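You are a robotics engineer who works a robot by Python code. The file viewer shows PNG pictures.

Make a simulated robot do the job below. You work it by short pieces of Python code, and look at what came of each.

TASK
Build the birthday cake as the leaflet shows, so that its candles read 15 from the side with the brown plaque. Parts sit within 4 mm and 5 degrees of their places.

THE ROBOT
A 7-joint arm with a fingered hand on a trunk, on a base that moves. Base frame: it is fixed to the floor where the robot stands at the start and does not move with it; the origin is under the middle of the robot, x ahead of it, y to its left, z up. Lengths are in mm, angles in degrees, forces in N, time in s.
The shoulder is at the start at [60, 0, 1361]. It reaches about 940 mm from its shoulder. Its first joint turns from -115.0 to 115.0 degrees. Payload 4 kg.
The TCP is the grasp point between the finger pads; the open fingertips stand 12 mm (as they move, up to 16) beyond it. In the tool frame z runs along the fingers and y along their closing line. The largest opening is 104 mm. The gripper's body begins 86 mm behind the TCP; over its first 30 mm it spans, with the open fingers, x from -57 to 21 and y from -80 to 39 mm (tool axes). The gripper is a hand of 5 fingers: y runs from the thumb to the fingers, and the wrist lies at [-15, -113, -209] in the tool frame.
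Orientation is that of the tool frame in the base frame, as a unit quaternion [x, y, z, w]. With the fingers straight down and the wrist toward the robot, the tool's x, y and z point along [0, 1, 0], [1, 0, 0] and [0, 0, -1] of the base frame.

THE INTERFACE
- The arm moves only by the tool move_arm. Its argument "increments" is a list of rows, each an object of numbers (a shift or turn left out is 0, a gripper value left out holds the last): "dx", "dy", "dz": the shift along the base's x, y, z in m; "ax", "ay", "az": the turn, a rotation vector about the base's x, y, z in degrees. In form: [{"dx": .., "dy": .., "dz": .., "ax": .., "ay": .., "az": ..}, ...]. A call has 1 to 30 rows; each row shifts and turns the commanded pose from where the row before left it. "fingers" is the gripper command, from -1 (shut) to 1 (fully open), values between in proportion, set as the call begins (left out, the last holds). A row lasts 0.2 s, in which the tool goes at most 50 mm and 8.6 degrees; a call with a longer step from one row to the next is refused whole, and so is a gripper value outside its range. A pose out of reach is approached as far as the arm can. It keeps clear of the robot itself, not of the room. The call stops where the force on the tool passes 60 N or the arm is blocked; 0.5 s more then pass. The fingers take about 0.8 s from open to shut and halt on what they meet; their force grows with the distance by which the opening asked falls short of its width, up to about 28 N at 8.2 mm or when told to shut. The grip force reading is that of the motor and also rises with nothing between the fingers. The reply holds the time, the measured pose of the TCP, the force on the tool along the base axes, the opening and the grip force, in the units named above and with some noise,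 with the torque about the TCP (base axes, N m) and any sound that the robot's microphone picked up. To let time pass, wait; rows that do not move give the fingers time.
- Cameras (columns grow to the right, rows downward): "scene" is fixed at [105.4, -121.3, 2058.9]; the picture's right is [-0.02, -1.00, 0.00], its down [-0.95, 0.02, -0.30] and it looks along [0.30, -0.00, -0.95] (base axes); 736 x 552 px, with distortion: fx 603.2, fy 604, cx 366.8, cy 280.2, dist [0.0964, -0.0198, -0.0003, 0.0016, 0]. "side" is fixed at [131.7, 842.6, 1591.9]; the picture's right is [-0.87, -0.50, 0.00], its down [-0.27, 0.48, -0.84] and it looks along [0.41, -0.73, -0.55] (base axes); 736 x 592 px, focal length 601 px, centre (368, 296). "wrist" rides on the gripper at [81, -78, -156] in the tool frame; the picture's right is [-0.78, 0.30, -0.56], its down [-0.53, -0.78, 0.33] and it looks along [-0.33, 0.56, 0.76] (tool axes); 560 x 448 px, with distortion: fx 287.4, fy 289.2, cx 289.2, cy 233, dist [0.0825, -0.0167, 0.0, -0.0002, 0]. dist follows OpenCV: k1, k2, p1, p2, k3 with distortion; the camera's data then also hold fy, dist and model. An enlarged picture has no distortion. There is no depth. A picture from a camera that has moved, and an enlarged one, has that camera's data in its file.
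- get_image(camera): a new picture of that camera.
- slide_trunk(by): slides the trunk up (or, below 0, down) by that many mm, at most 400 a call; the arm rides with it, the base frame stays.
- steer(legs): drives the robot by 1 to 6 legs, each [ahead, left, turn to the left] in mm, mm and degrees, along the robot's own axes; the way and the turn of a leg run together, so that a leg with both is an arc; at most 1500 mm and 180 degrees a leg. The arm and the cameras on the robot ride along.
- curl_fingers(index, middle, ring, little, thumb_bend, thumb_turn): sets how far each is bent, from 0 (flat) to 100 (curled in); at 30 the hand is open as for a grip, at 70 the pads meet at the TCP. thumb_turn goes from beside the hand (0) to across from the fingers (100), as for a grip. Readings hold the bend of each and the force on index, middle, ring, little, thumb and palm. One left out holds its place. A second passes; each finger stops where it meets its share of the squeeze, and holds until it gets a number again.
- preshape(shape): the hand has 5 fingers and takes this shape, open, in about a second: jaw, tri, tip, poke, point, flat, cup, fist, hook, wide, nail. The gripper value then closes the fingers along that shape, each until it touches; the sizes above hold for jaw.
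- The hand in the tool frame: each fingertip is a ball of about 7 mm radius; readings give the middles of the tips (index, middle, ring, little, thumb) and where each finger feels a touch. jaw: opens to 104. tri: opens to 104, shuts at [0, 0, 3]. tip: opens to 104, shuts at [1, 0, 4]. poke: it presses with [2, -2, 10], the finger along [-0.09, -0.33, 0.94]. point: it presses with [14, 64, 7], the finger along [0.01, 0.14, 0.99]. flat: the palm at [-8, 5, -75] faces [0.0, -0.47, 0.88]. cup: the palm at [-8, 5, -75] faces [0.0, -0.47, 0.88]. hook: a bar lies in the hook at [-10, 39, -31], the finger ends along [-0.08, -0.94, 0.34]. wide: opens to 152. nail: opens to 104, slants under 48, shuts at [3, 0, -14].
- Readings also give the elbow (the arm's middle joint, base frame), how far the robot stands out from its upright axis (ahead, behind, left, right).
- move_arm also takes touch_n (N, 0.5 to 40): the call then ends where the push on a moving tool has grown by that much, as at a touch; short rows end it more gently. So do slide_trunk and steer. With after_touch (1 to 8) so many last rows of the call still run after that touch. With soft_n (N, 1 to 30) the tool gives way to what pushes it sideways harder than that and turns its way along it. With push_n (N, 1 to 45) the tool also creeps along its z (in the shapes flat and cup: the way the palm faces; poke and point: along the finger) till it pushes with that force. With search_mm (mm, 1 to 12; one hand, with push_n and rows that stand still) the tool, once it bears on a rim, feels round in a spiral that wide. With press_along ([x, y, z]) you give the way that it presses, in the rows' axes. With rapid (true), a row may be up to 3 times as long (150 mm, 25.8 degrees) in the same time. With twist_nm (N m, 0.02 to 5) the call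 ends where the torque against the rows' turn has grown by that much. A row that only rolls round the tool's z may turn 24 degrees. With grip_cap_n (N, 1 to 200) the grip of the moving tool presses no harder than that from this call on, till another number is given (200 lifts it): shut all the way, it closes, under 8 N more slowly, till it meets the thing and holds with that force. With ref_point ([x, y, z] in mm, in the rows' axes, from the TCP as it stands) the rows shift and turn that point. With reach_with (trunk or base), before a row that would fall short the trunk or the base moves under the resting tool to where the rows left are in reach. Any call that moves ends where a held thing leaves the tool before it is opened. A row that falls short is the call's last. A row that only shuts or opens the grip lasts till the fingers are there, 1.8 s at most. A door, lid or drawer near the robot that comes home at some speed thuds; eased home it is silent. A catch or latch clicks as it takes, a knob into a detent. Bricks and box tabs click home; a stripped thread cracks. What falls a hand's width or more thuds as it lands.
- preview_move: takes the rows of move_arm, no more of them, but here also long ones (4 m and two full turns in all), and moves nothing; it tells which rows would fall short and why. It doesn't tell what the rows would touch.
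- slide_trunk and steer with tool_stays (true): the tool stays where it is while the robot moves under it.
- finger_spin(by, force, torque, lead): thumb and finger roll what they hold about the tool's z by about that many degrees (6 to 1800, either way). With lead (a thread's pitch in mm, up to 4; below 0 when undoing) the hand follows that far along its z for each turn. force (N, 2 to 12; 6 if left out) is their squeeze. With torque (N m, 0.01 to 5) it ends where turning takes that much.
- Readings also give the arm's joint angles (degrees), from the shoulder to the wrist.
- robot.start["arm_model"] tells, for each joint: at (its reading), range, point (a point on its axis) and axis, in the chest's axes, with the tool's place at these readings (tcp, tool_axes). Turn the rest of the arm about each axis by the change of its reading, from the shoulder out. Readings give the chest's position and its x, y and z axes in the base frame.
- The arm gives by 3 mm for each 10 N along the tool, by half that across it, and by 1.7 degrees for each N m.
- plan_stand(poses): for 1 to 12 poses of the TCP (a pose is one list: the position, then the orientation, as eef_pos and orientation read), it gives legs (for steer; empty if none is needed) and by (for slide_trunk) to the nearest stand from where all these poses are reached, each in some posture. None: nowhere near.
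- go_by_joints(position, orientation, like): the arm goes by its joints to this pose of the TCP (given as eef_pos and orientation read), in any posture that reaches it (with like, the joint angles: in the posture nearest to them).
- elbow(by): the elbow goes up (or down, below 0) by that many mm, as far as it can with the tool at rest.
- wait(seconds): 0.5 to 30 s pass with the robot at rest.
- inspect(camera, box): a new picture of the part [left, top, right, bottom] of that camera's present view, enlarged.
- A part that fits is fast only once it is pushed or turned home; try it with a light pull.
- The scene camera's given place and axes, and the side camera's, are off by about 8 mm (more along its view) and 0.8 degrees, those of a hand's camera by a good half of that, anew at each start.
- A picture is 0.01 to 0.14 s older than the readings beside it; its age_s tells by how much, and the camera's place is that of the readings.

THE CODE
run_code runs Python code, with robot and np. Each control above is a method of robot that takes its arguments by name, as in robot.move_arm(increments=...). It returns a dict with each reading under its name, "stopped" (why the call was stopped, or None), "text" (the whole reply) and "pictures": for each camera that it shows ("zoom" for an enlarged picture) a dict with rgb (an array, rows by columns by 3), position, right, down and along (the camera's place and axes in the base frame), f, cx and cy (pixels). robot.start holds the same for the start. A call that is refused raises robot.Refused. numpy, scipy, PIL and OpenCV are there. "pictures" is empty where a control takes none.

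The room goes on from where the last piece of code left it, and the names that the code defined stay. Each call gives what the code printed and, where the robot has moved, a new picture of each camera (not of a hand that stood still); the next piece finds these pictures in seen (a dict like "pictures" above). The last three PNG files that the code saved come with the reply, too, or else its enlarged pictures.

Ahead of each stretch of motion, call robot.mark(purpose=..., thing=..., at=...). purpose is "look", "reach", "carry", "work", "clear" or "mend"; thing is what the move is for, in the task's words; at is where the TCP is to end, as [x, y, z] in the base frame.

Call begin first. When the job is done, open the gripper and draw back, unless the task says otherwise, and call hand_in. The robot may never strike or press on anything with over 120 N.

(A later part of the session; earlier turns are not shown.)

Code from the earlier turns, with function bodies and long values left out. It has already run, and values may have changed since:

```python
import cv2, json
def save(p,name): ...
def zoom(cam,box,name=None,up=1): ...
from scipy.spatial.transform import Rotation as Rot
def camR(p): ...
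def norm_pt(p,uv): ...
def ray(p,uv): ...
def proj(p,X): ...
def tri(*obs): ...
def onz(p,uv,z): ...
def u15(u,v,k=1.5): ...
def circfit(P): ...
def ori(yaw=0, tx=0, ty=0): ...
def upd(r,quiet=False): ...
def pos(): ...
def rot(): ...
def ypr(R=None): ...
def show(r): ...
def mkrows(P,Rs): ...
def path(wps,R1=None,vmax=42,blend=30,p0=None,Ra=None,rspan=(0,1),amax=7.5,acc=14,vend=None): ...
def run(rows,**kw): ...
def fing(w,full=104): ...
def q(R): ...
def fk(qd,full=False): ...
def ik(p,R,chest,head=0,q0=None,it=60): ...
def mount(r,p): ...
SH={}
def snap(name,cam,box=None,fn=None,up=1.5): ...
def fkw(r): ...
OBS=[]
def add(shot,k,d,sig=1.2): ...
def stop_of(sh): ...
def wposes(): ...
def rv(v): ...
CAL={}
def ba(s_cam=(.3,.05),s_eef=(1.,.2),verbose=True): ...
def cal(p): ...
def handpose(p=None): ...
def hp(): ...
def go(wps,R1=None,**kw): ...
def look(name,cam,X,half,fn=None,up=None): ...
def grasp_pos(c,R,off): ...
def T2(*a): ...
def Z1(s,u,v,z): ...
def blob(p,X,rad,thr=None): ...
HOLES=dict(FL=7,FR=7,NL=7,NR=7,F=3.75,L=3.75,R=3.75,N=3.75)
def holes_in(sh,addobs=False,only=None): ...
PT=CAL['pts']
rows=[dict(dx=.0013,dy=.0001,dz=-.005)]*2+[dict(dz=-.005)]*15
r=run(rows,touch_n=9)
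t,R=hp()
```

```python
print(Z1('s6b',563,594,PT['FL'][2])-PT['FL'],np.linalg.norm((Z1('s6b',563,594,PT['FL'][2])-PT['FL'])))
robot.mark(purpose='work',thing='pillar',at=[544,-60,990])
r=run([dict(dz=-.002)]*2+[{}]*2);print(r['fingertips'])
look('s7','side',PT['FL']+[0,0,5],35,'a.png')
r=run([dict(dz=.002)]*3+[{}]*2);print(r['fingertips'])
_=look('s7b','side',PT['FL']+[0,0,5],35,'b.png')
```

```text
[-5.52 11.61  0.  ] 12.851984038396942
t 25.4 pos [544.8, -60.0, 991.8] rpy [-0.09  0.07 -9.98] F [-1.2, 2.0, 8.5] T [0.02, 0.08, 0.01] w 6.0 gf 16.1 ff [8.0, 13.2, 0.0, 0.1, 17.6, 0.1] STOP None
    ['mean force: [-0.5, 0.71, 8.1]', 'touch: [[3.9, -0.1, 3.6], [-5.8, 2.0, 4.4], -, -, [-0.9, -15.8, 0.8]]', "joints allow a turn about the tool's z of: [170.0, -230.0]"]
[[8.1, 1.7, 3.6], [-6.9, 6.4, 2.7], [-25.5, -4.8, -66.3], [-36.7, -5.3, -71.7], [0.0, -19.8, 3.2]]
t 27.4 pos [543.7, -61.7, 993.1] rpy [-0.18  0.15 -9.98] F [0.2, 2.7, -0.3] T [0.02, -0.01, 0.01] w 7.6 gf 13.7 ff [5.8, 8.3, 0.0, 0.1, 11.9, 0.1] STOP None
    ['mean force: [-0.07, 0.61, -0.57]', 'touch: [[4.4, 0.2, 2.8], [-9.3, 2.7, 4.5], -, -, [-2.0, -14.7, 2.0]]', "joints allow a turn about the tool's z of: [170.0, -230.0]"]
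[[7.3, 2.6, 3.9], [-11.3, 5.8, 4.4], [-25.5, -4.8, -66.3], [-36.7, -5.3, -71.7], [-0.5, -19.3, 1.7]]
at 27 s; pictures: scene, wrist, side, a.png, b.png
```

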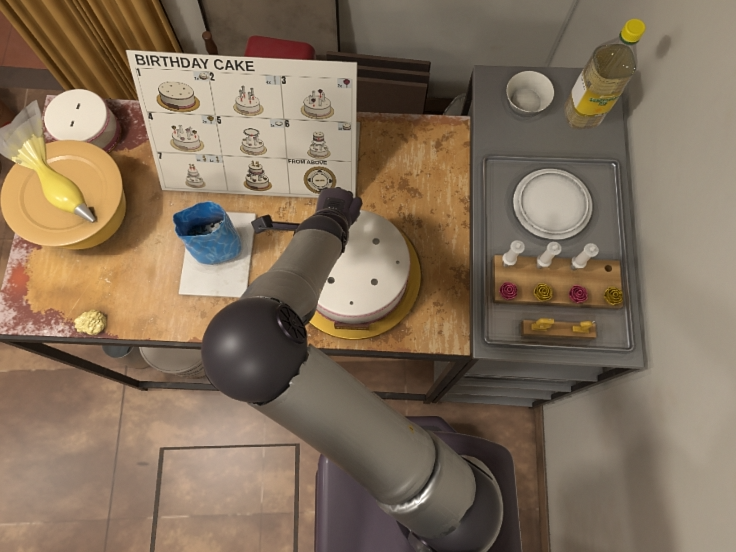

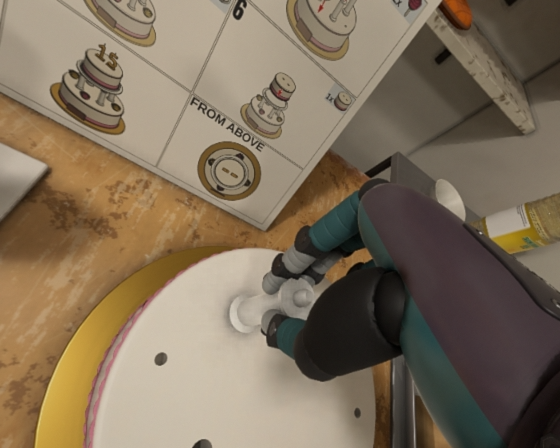

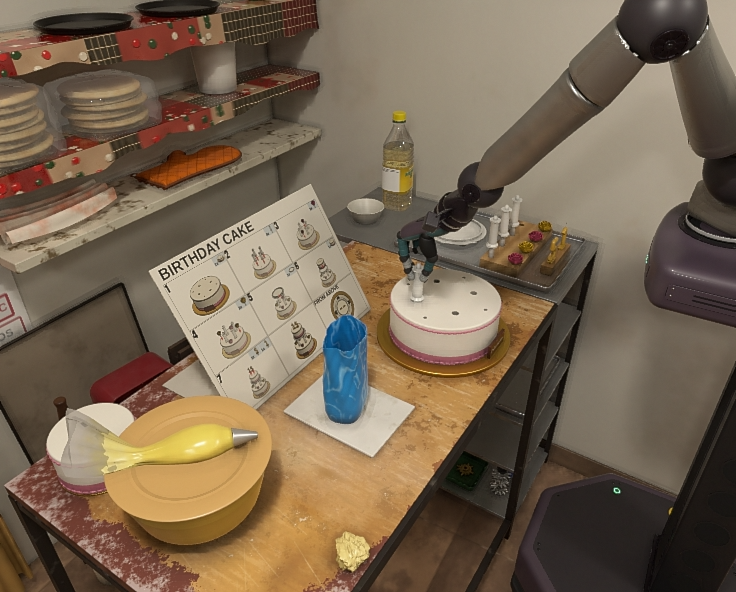

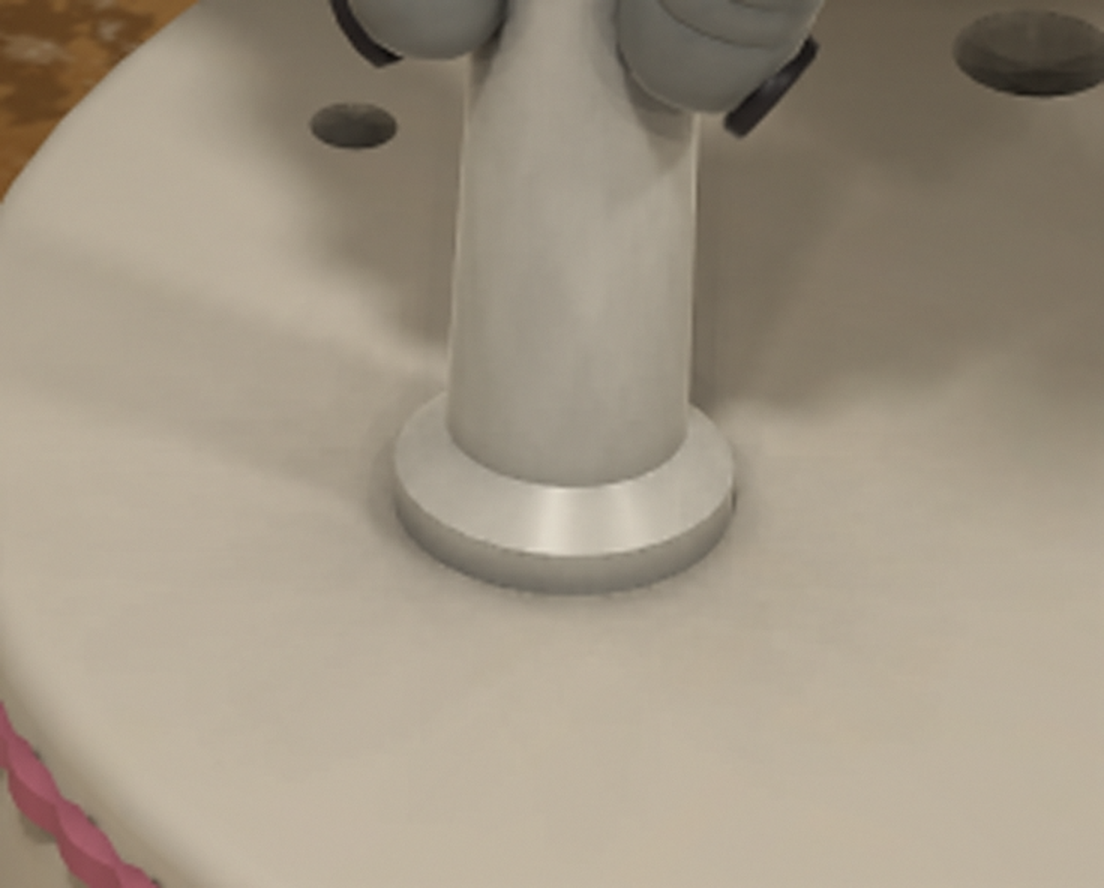

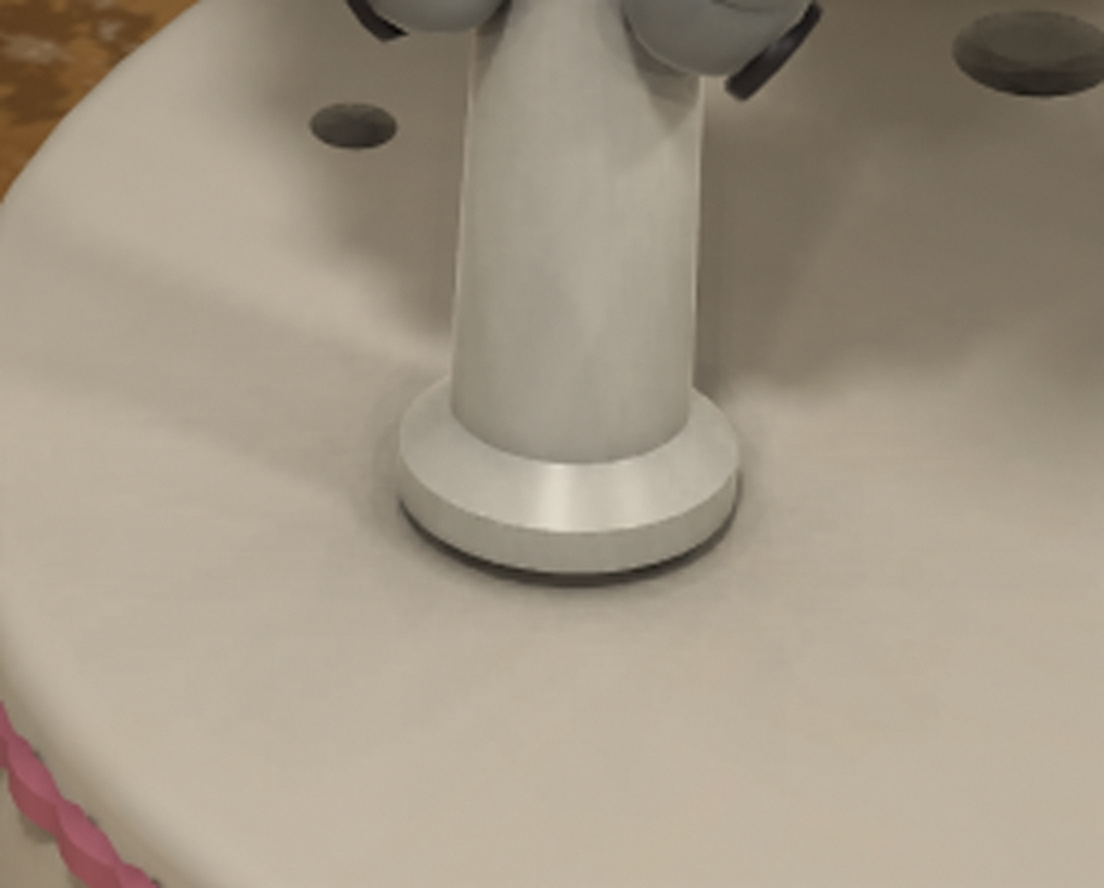

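```python
robot.mark(purpose='work',thing='pillar',at=[544,-60,991])
r=run([dict(dy=.0005,dz=-.0012)]*2)
def release_to(wps,R1,w,purpose,thing,full=104,pre=2,**kw):
    t,R=handpose()
    robot.mark(purpose='clear',thing=kw.pop('old',thing),at=list(map(float,wps[0])))
    pk={k:kw.pop(k) for k in ('vmax','blend','rspan','amax','acc','vend') if k in kw}
    rows=path(wps,R1,p0=t,Ra=R,**pk)
    r=run([{}]*pre,fingers=fing(w,full))
    robot.mark(purpose=purpose,thing=thing,at=list(map(float,wps[-1])))
    return run(rows,**kw)
Rg=ori(-10)
def pil_g(n): return grasp_pos([PT[n][0],PT[n][1],957.5],Rg,[-0.6,-5.0,0])
g=pil_g('pf3');t,R=handpose()
r=release_to([t+[-3,0,75],g+[0,0,100],g],Rg,50,'reach','pillar',blend=[35,55],vend=7)
t,R=hp();print(R.inv().apply(PT['pf3']-t))
look('w8','wrist',g+[0,0,-15],55,'a.png');_=look('s8','side',PT['FL']+[0,0,40],80,'b.png')
```

```text
t 28.4 pos [543.9, -60.9, 991.4] rpy [-0.18  0.15 -9.98] F [-0.7, 1.2, 1.5] T [-0.06, 0.03, -0.04] w 6.6 gf 15.9 ff [9.4, 14.9, 0.1, 0.0, 15.2, 0.0] STOP None
    ['touch: [[5.1, -0.7, 3.0], [-6.1, 3.1, 3.7], -, -, [-2.0, -14.8, 1.9]]', "joints allow a turn about the tool's z of: [170.0, -230.0]"]
t 29.9 pos [544.5, -62.1, 991.3] rpy [-0.18  0.15 -9.98] F [0.2, -0.1, 1.2] T [0.03, 0.0, -0.03] w 50.6 gf 0.0 ff [0.0, 0.0, 0.0, 0.0, 0.1, 0.0] STOP None
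    ['mean force: [0.06, 0.27, 0.87]', "joints allow a turn about the tool's z of: [170.0, -230.0]"]
t 34.9 pos [502.4, -551.6, 955.4] rpy [-0.1   0.24 -9.98] F [0.0, -0.8, 0.2] T [0.03, -0.01, -0.01] w 50.6 gf 0.1 ff [0.0, 0.1, 0.1, 0.0, 0.0, 0.1] STOP None
    ["joints allow a turn about the tool's z of: [210.0, -170.0]"]
   hand by camera [ 501.11 -550.07  955.11] [ -0.1    0.11 -10.  ] minus eef [-1.29  1.53 -0.29]
[  1.4   -4.89 -13.73]
at 35 s; pictures: scene, wrist, side, a.png, b.png
```

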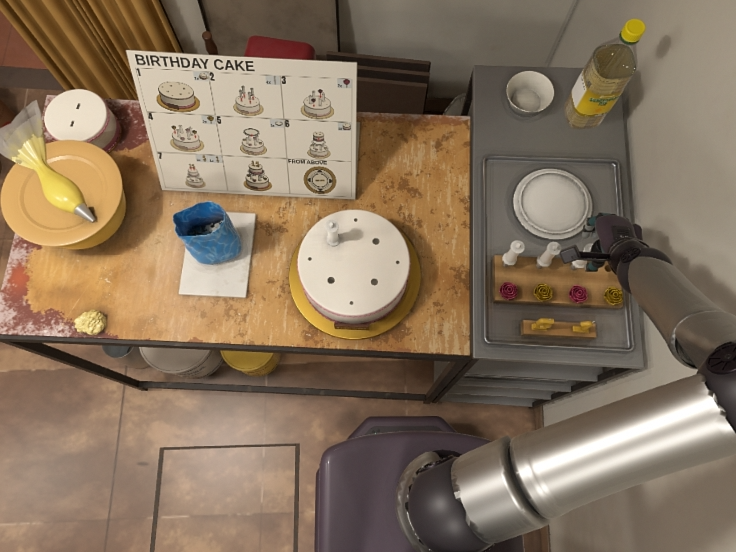

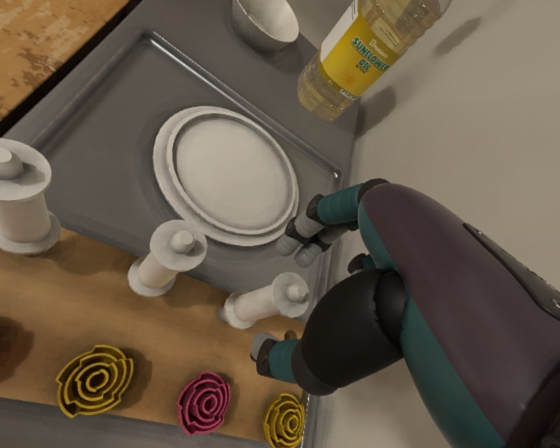

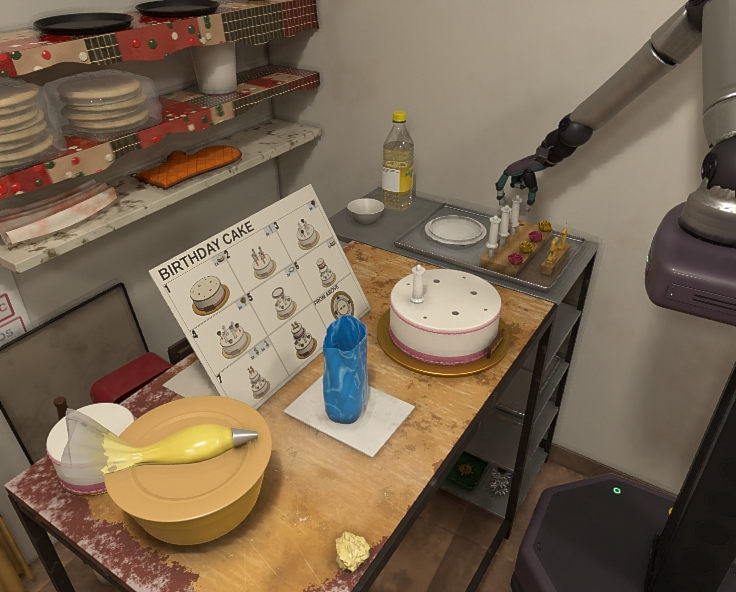

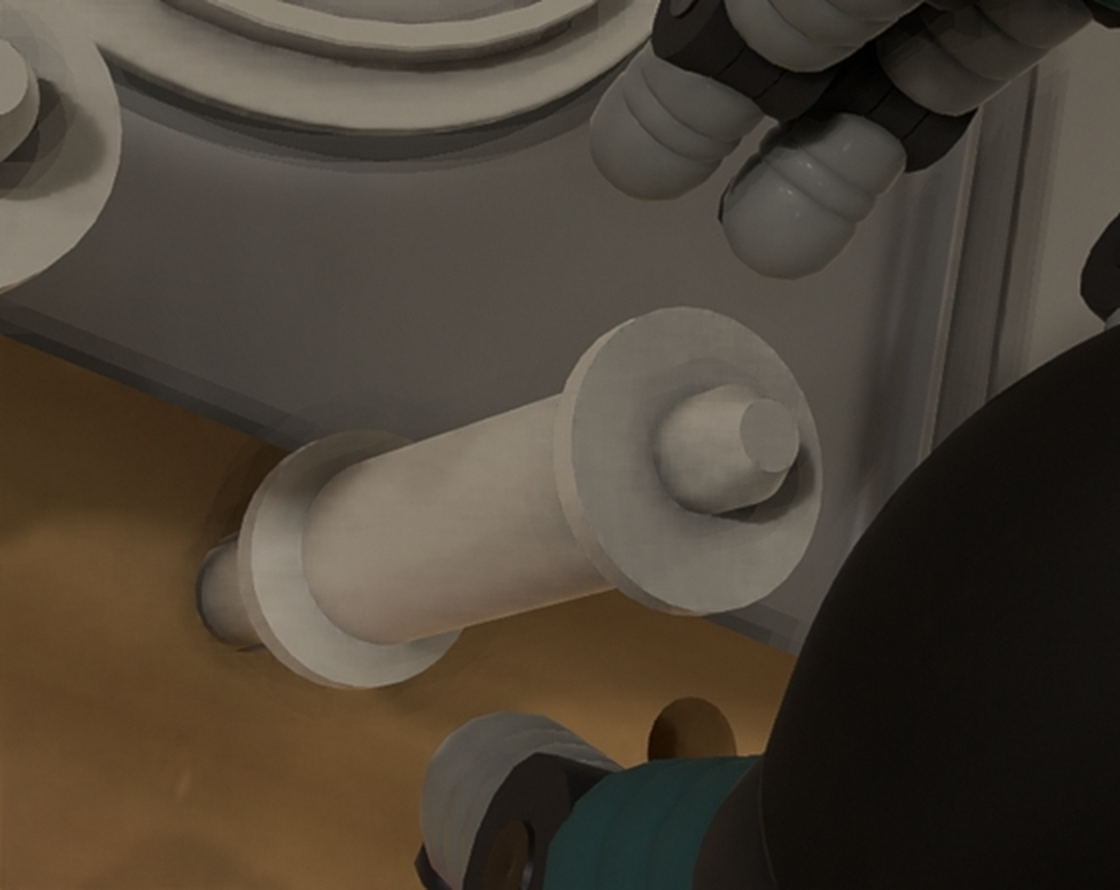

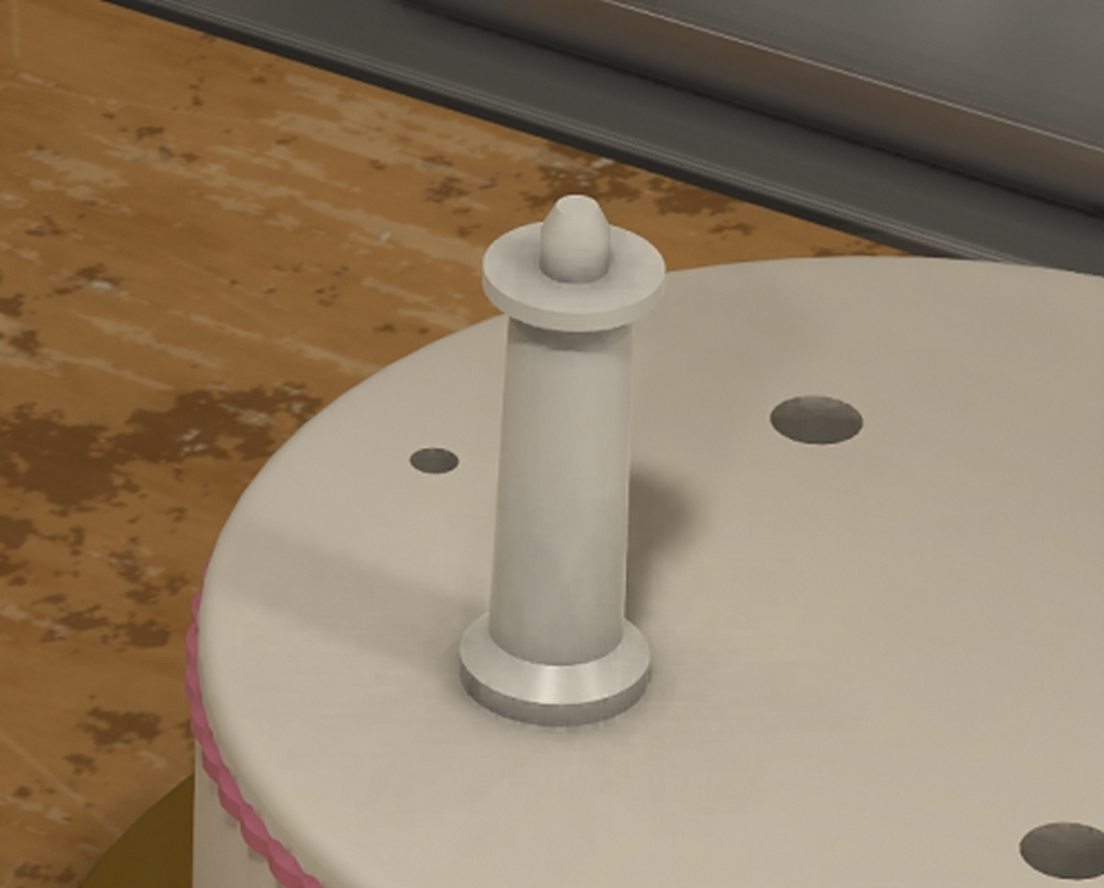

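```python
def centre_close(peg,off,cap,dz=0,n=3):
    t,R=handpose();e=R.inv().apply(peg-t);print('in tool',e)
    d=R.apply([e[0]-off[0],e[1]-off[1],0])/1000
    return run([dict(dx=float(d[0]),dy=float(d[1]),dz=dz/1000)]+[{}]*(n-1),fingers=-1,grip_cap_n=cap)
r=centre_close(Z1('w8',767,435,979),[-0.2,-5.6],14,dz=1)
print(r['fingertips'])
t,R=hp();look('w9','wrist',t+[0,0,-15],55,'a.png')
def carry_pillar(h,name):
    t,R=handpose();tg=grasp_pos(PT[h]+[0,0,133],Rg,[-0.2,-5.8,0])
    robot.mark(purpose='carry',thing='pillar',at=list(map(float,tg-[0,0,76])))
    r=go([t+[0,0,75],[t[0]+ (60 if t[1]<-440 else 10),t[1]+80,1090],[tg[0]+10,tg[1]-110,1088],tg],Rg,blend=[35,70,70],acc=10,vend=10)
    t,R=hp()
    look('w'+name,'wrist',t+[0,0,-55],95,'b.png');look('s'+name,'side',t+[0,0,-55],130,'c.png')
if r['finger forces'][4]>4: carry_pillar('NL','10')
```

```text
in tool [  2.08  -4.94 -23.88]
t 36.1 pos [502.0, -546.8, 956.7] rpy [-0.1   0.24 -9.98] F [-0.2, 1.1, 0.1] T [0.0, -0.01, -0.02] w 20.9 gf 0.1 ff [0.1, 0.1, 0.0, 0.0, 0.1, 0.0] STOP None
    ['mean force: [0.05, -0.01, 0.22]', "joints allow a turn about the tool's z of: [210.0, -170.0]"]
[[8.6, 13.8, 4.5], [-8.7, 17.3, 4.0], [-25.3, -6.3, -54.8], [-36.6, -8.7, -61.5], [0.1, -20.9, 2.0]]
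   hand by camera [ 502.49 -546.42  955.95] [-0.18  0.16 -9.97] minus eef [ 0.49  0.38 -0.75]
at 36 s; pictures: scene, wrist, side, a.png
```

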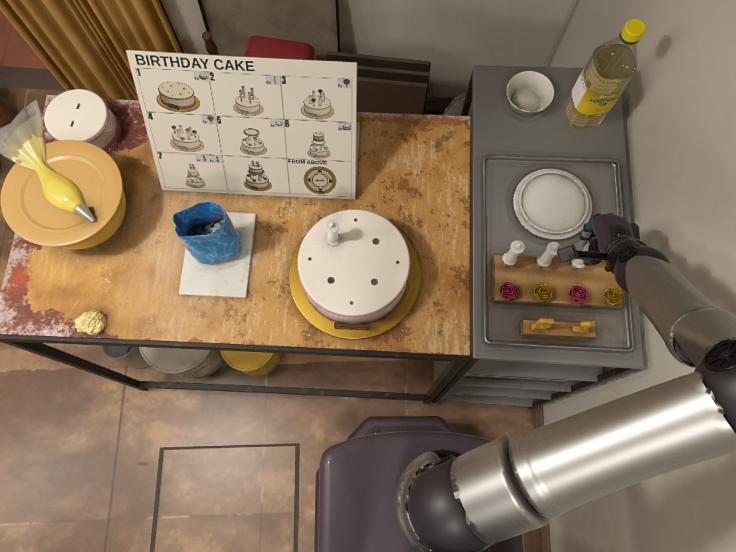

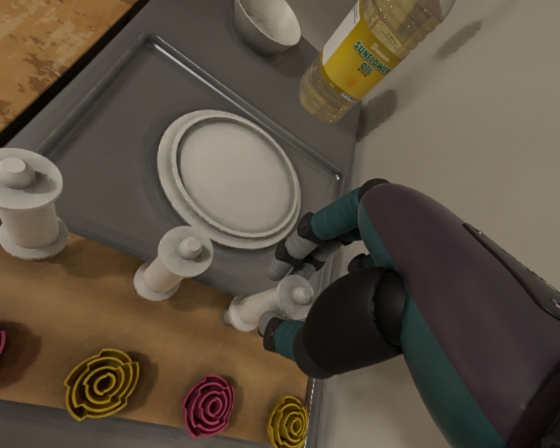

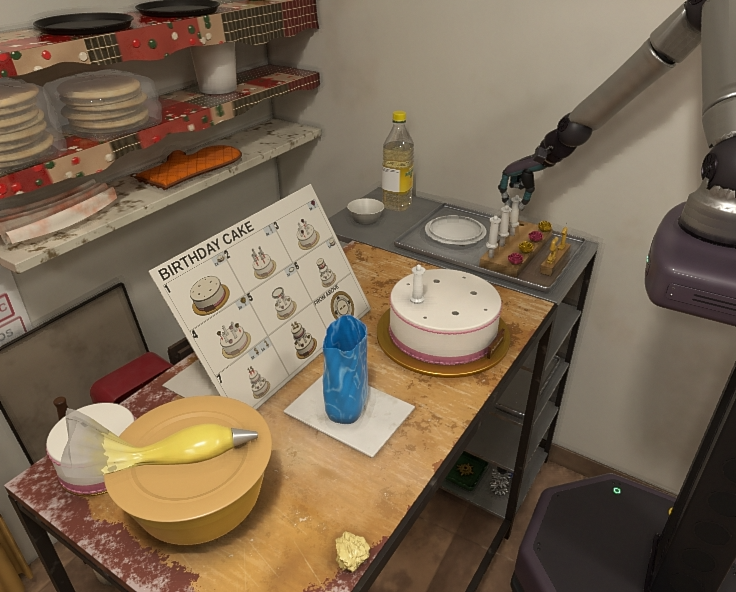

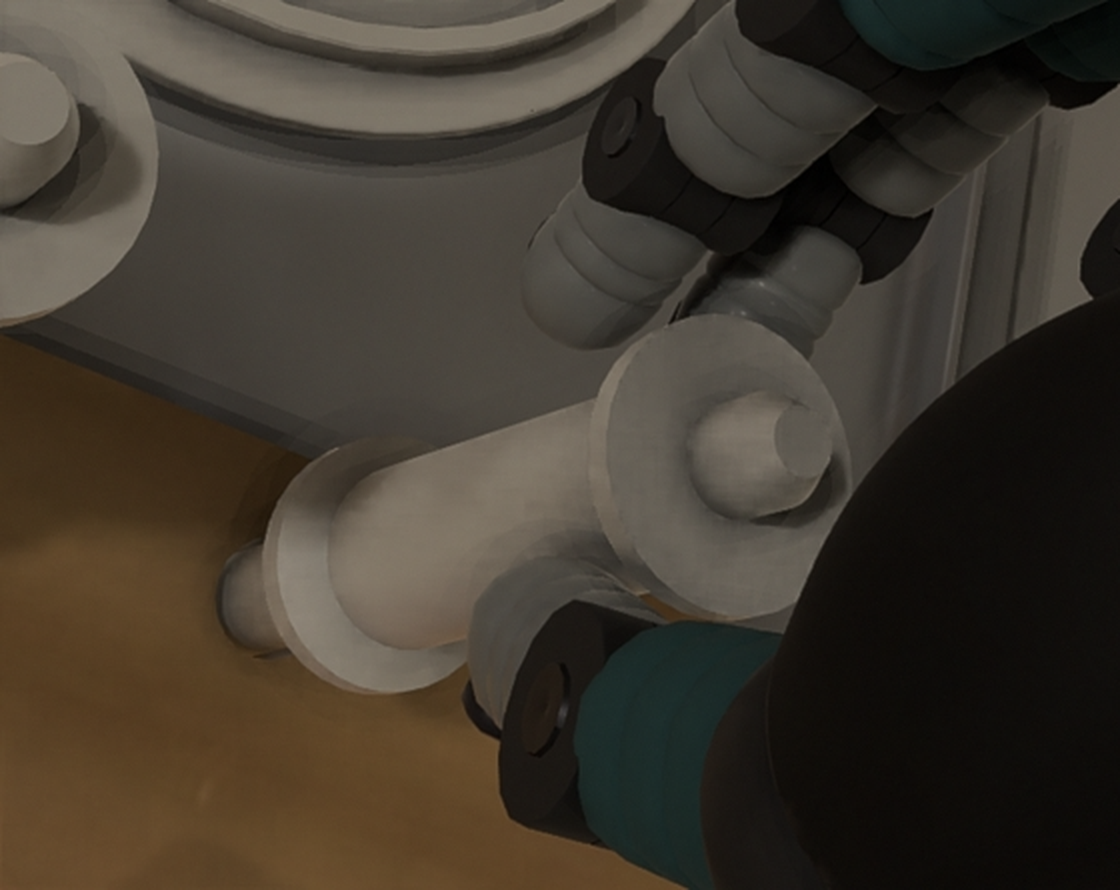

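```python
r=run([{}],fingers=-1);print(r['fingertips'])
t,R=hp();_=look('w9','wrist',t+[0,0,-15],55,'a.png')
if r['finger forces'][4]>4: carry_pillar('NL','10')
```

```text
t 37.2 pos [502.0, -546.9, 956.5] rpy [-0.1   0.24 -9.98] F [0.1, 0.3, -0.8] T [-0.05, -0.01, -0.01] w 7.6 gf 14.1 ff [6.4, 9.2, 0.0, 0.0, 12.6, 0.0] STOP None
    ['mean force: [-0.46, 0.07, 0.32]', 'touch: [[5.7, 3.5, 1.6], [-5.9, 8.5, 3.4], -, -, [-0.5, -9.7, 3.4]]', "joints allow a turn about the tool's z of: [210.0, -170.0]"]
[[7.8, 5.6, 4.2], [-8.2, 12.9, 4.7], [-25.2, -7.6, -59.6], [-35.6, -8.1, -67.1], [0.7, -14.9, 3.3]]
   hand by camera [ 502.48 -546.43  955.86] [-0.18  0.16 -9.97] minus eef [ 0.48  0.47 -0.64]
t 42.4 pos [460.0, -55.4, 1069.4] rpy [ 0.15  0.18 -9.98] F [0.2, -0.4, -0.1] T [-0.02, 0.03, 0.02] w 6.9 gf 13.7 ff [6.7, 10.4, 0.1, 0.1, 12.6, 0.0] STOP None
    ['touch: [[5.2, 3.2, 3.0], [-5.0, 6.8, 2.7], -, -, [-0.9, -9.7, 2.9]]', "joints allow a turn about the tool's z of: [180.0, -20.0]"]
   hand by camera [ 460.56  -54.85 1068.79] [  0.32   0.16 -10.01] minus eef [ 0.56  0.55 -0.61]
at 42 s; pictures: scene, wrist, side, a.png, b.png, c.png
```

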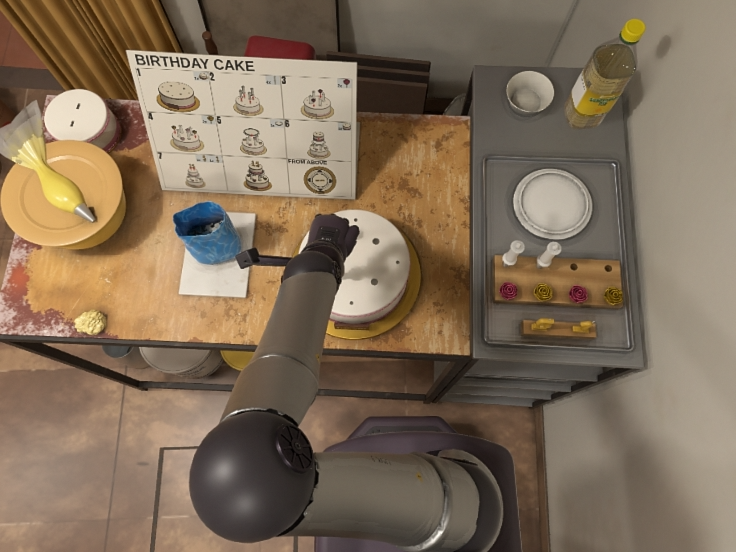

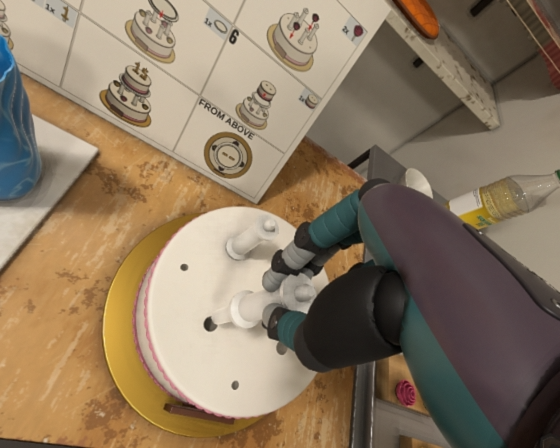

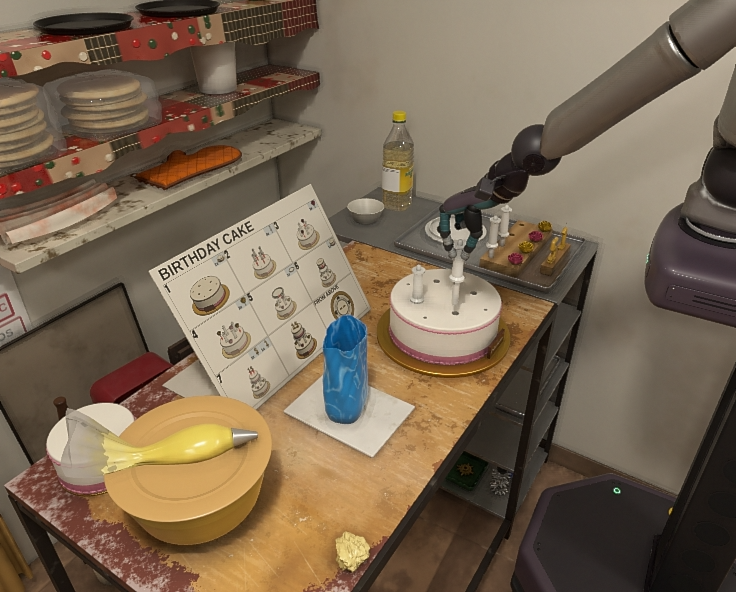

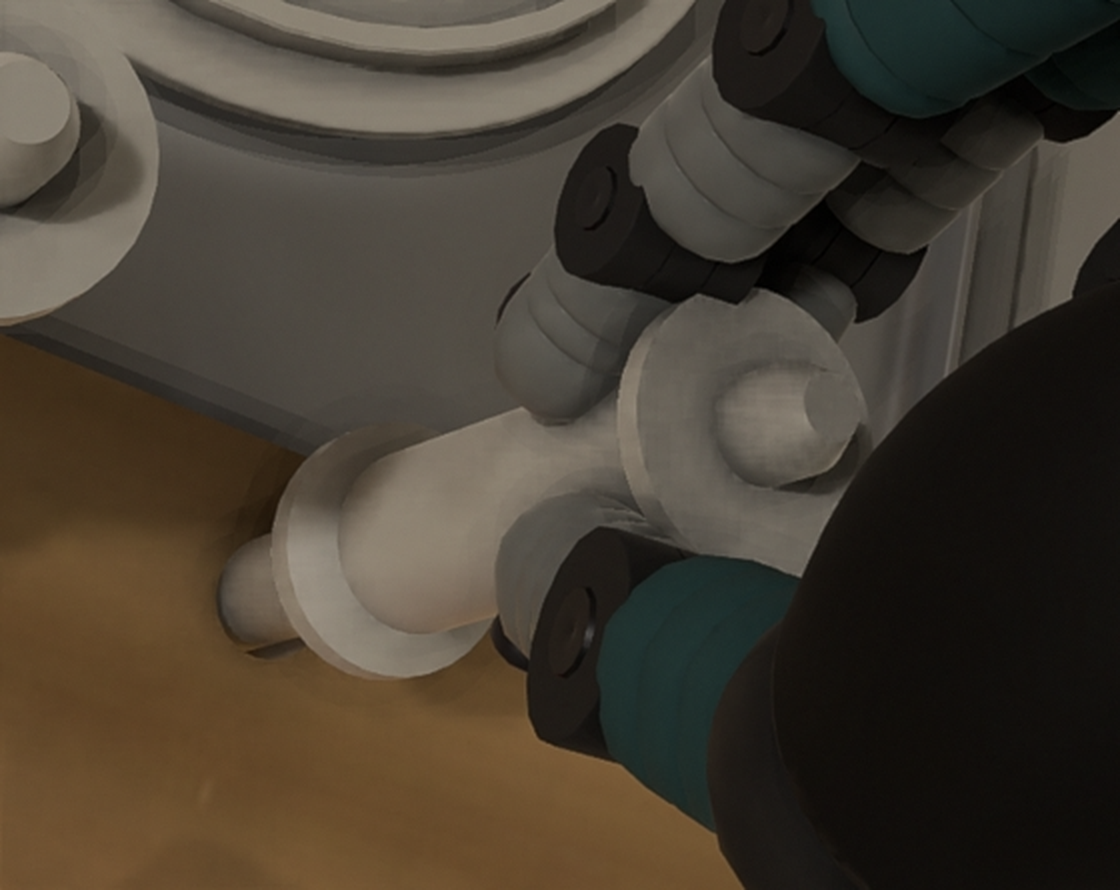

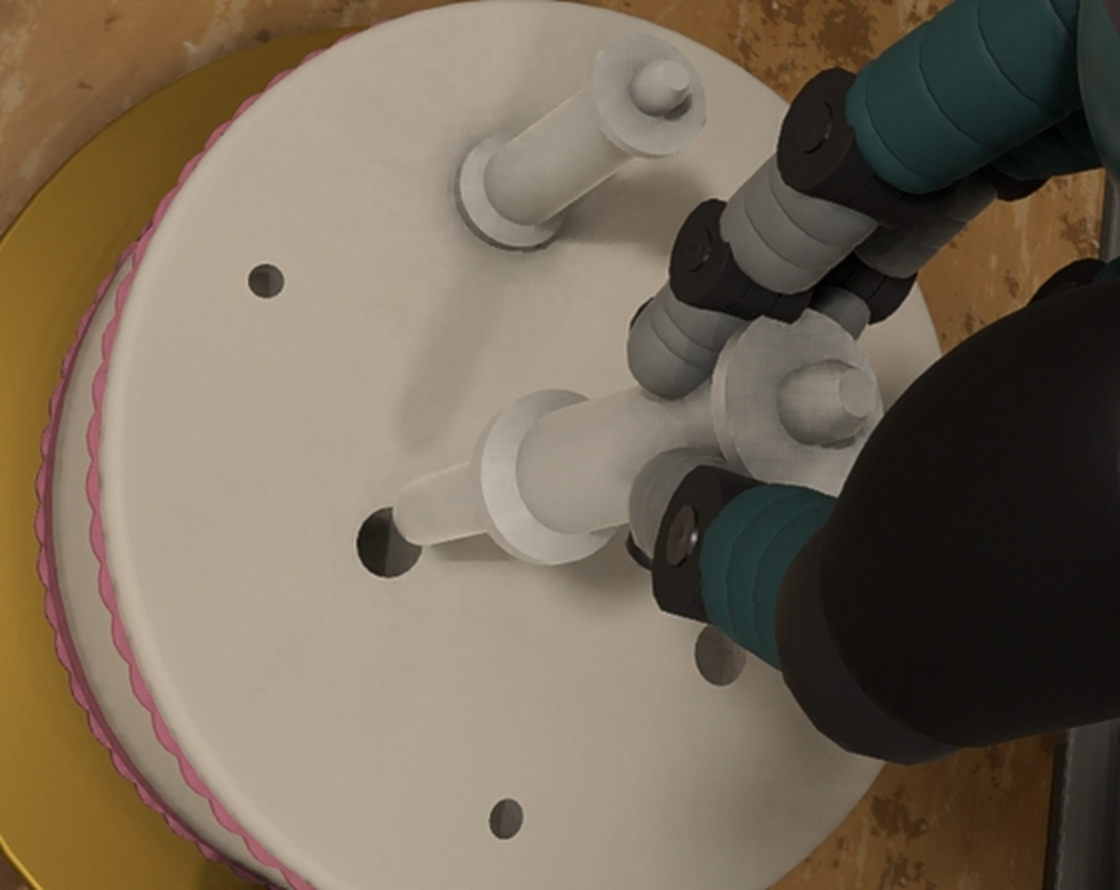

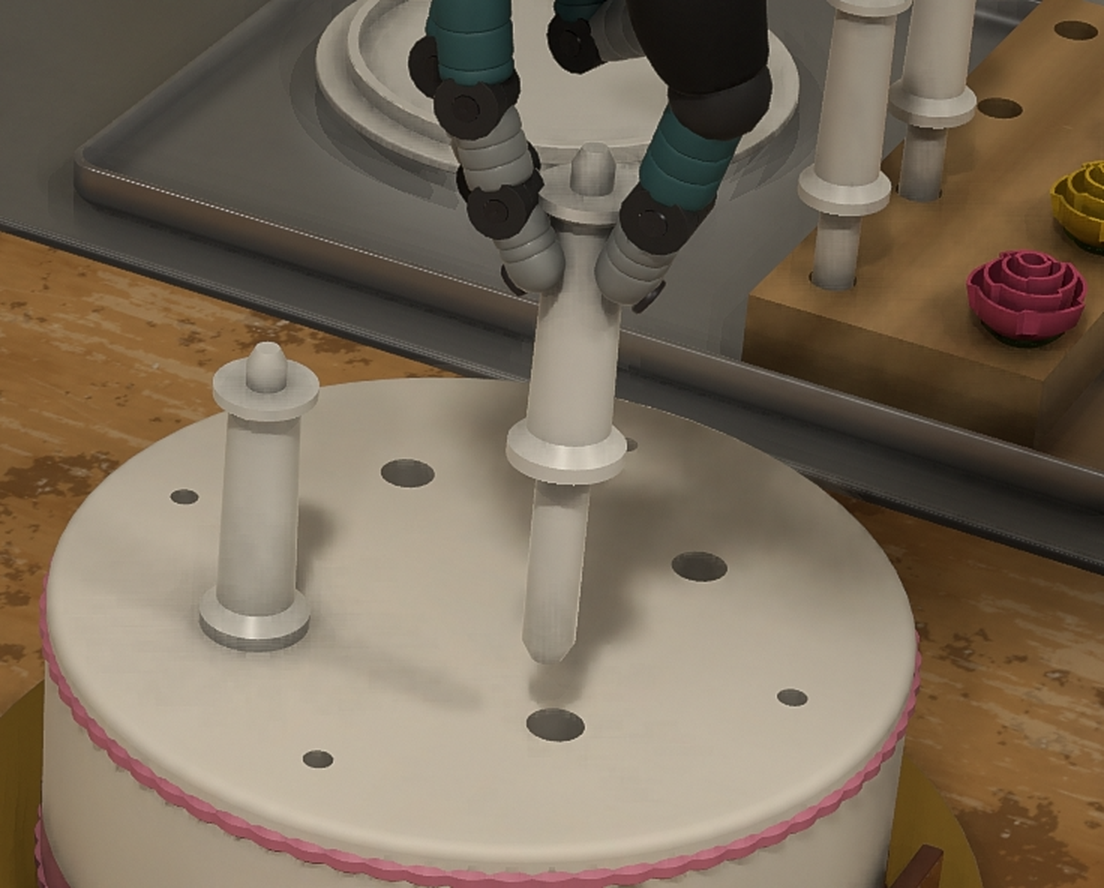

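```python
def pil_meas(name,h,pw,ps,bw,bs):
    holes_in('w'+name);holes_in('s'+name)
    a,e1=T2(('w'+name,*pw),('s'+name,*ps));b,e2=T2(('w'+name,*bw),('s'+name,*bs))
    u=(a-b)/np.linalg.norm(a-b);tip=a-u*135
    print('peg',a,e1,'base',b,e2,'lean deg',np.degrees(u[:2]),'tip-hole',tip-PT[h],'len',np.linalg.norm(a-b))
    t,R=handpose();print('peg in tool',R.inv().apply(a-t))
    return tip,u
tip,u=pil_meas('10','NL',(856,390),(594,147),(555,476),(567,449))
```

```text
w10 {'L': [-0.1, 0.0], 'N': [0.2, -0.1]}
s10 {'FR': [0.0, 0.0], 'F': [0.1, -0.1], 'L': [0.1, 0.0], 'N': [-0.1, -0.0]}
peg [ 458.61  -58.46 1092.29] [0.09 0.09] base [ 457.63  -55.69 1013.54] [0.05 0.05] lean deg [ 0.72 -2.01] tip-hole [ 2.72  2.09 22.1 ] len 78.80138421112164
peg in tool [ -3.76  -1.36 -23.52]
at 42 s; pictures: none, as the robot has not moved
```

```python
def align_rot(u,v=(0,0,1)):
    v=np.array(v,float);ax=np.cross(u,v);s=np.linalg.norm(ax)
    return Rot.from_rotvec(ax/s*np.arcsin(min(s,1))) if s>1e-9 else Rot.identity()
def insert(tip,u,hole,depth,thing,above=7,touch=6,extra=4,Rc=None,step=5):
    t,R=handpose();Rc=Rc or align_rot(u)
    t1=np.array(hole)+[0,0,above]+Rc.apply(t-tip)
    robot.mark(purpose='work',thing=thing,at=list(map(float,t1-[0,0,above+depth])))
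    n=max(2,int(np.ceil(np.linalg.norm(t1-t)/step)));k=np.linspace(0,1,n+1);kk=np.minimum(1,k*1.4)
    P=[np.r_[t[:2]+(t1-t)[:2]*b,t[2]+(t1-t)[2]*a] for a,b in zip(k,kk)];Rs=[Rot.from_rotvec(Rc.as_rotvec()*b)*R for b in kk]
    D=above+depth+extra;m=int(np.ceil(D/step))
    rows=mkrows(P,Rs)+[dict(dz=-D/m/1000)]*m
    r=run(rows,touch_n=touch);t2,R2=hp();print('   short of seat by',t2[2]-(t1[2]-above-depth))
    return r
r=insert(tip,u,PT['NL'],55,'pillar')
t,R=handpose();look('w11','wrist',t+[0,0,-35],75,'a.png');_=look('s11','side',t+[0,0,-30],80,'b.png')
```

```text
t 46.9 pos [456.5, -54.3, 993.1] rpy [ -1.47  -0.86 -10.05] F [-0.2, 0.3, 0.1] T [0.02, 0.0, 0.01] w 8.0 gf 13.9 ff [7.4, 11.9, 0.0, 0.0, 13.7, 0.1] STOP stopped in row 18: the force on the tool changed by as much as was asked; the commanded pose now lies on the row's line, as far along as the tool got
    ['touch: [[5.5, 2.9, 2.7], [-5.5, 7.2, 2.6], -, -, [-0.8, -10.5, 2.0]]', "joints allow a turn about the tool's z of: [180.0, -60.0]", "stopped in row 18: the force on the tool changed by as much as was asked; the commanded pose now lies on the row's line, as far along as the tool got"]
   hand by camera [456.23 -53.74 991.23] [ -1.52  -0.94 -10.11] minus eef [-0.27  0.56 -1.87]
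   short of seat by -0.4616085656004998
at 47 s; pictures: scene, wrist, side, a.png, b.png
```

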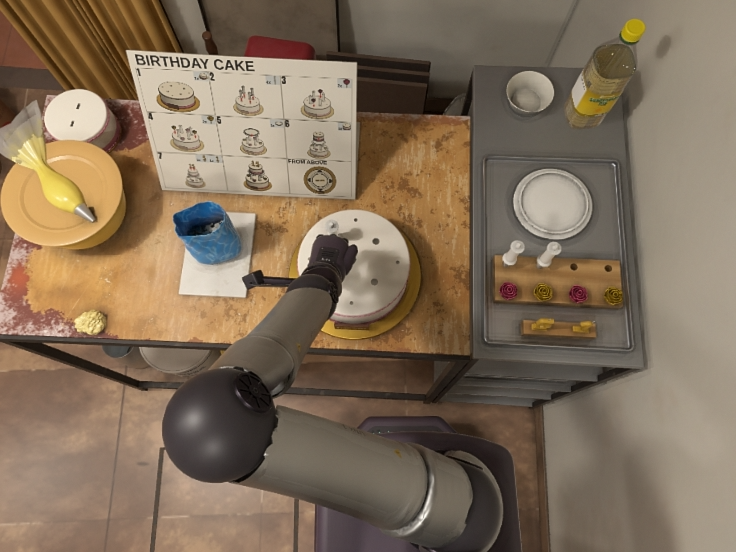

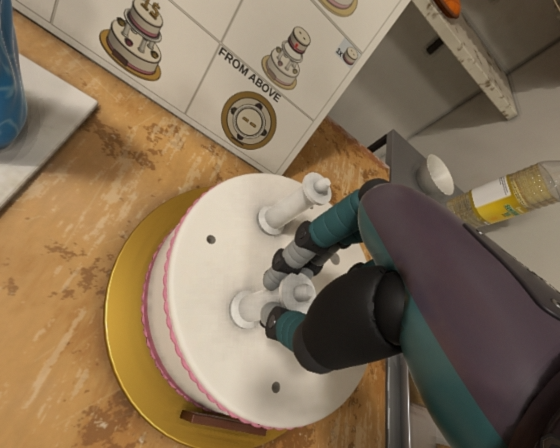

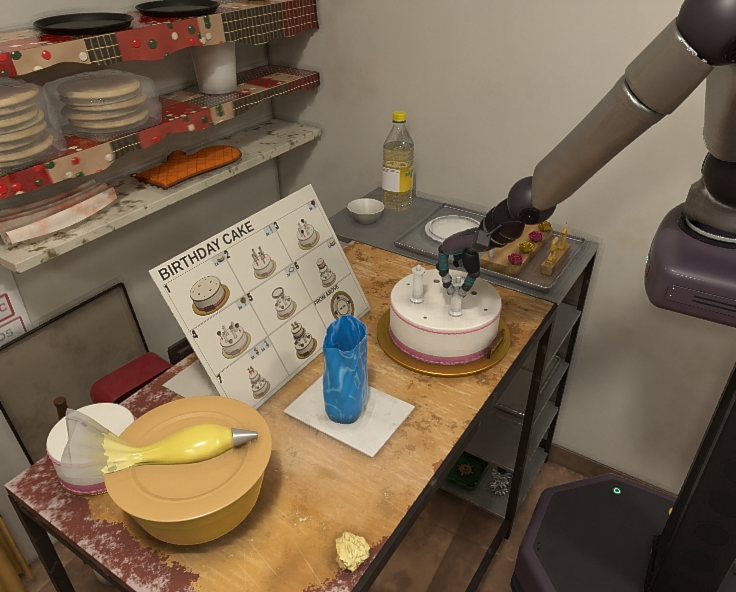

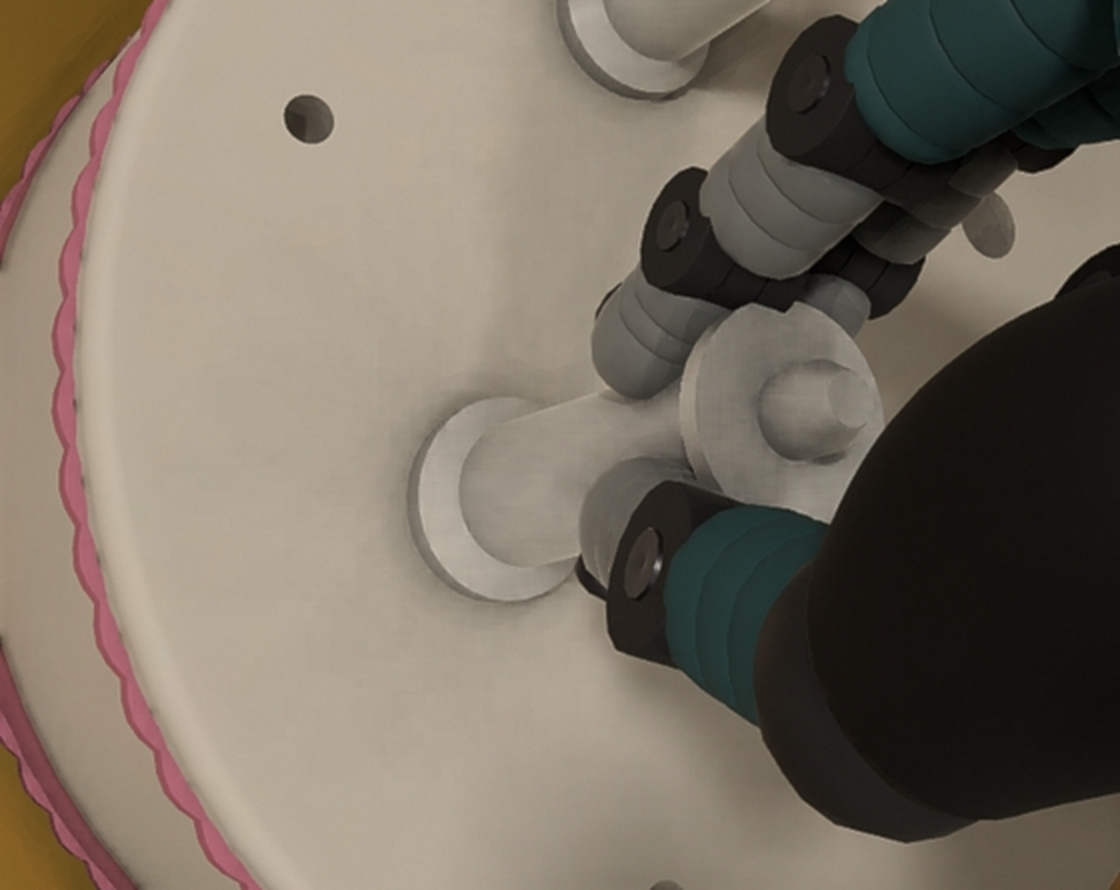

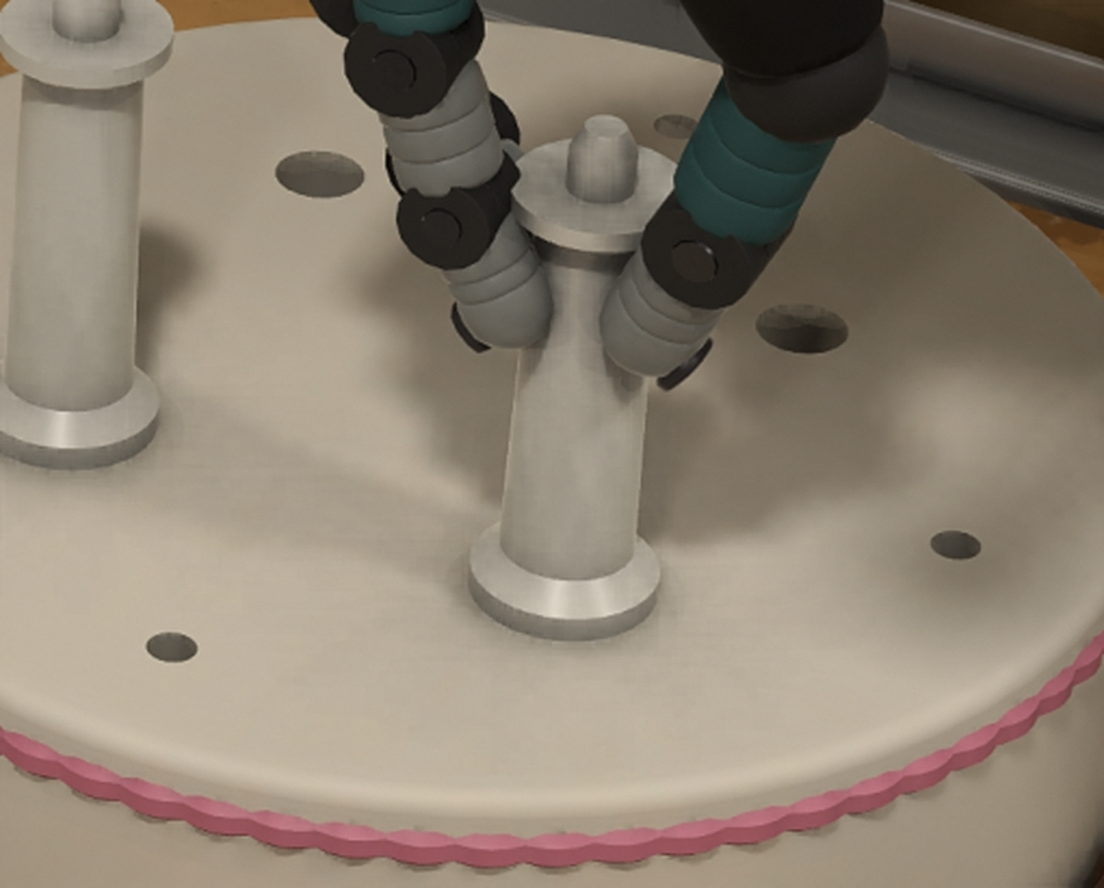

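```python
def pil_g(n): return grasp_pos([PT[n][0],PT[n][1],958.5],Rg,[-1.2,-2.5,0])
g=pil_g('pf2');t,R=handpose()
r=release_to([t+[0,0,75],g+[0,0,100],g],Rg,46,'reach','pillar',blend=[35,55],vend=7,rspan=(.1,.8))
t,R=hp();print(R.inv().apply(PT['pf2']-t))
_=look('w12','wrist',g+[0,0,-15],55,'a.png')
```

```text
t 48.7 pos [456.5, -54.4, 993.0] rpy [ -1.47  -0.86 -10.05] F [0.6, -0.3, 0.0] T [0.04, 0.02, 0.02] w 46.3 gf 0.0 ff [0.0, 0.1, 0.1, 0.2, 0.1, 0.0] STOP None
    ['mean force: [0.15, 0.12, 0.14]', "joints allow a turn about the tool's z of: [180.0, -60.0]"]
t 53.6 pos [503.0, -478.9, 959.4] rpy [ -0.15  -0.18 -10.14] F [-0.6, 0.2, -0.3] T [0.0, 0.0, 0.02] w 46.3 gf 0.1 ff [0.1, 0.0, 0.0, 0.0, 0.1, 0.0] STOP None
    ["joints allow a turn about the tool's z of: [220.0, -190.0]"]
   hand by camera [ 502.52 -479.09  958.59] [ -0.05  -0.15 -10.13] minus eef [-0.48 -0.19 -0.81]
[ -1.26  -1.22 -10.29]
at 54 s; pictures: scene, wrist, side, a.png
```

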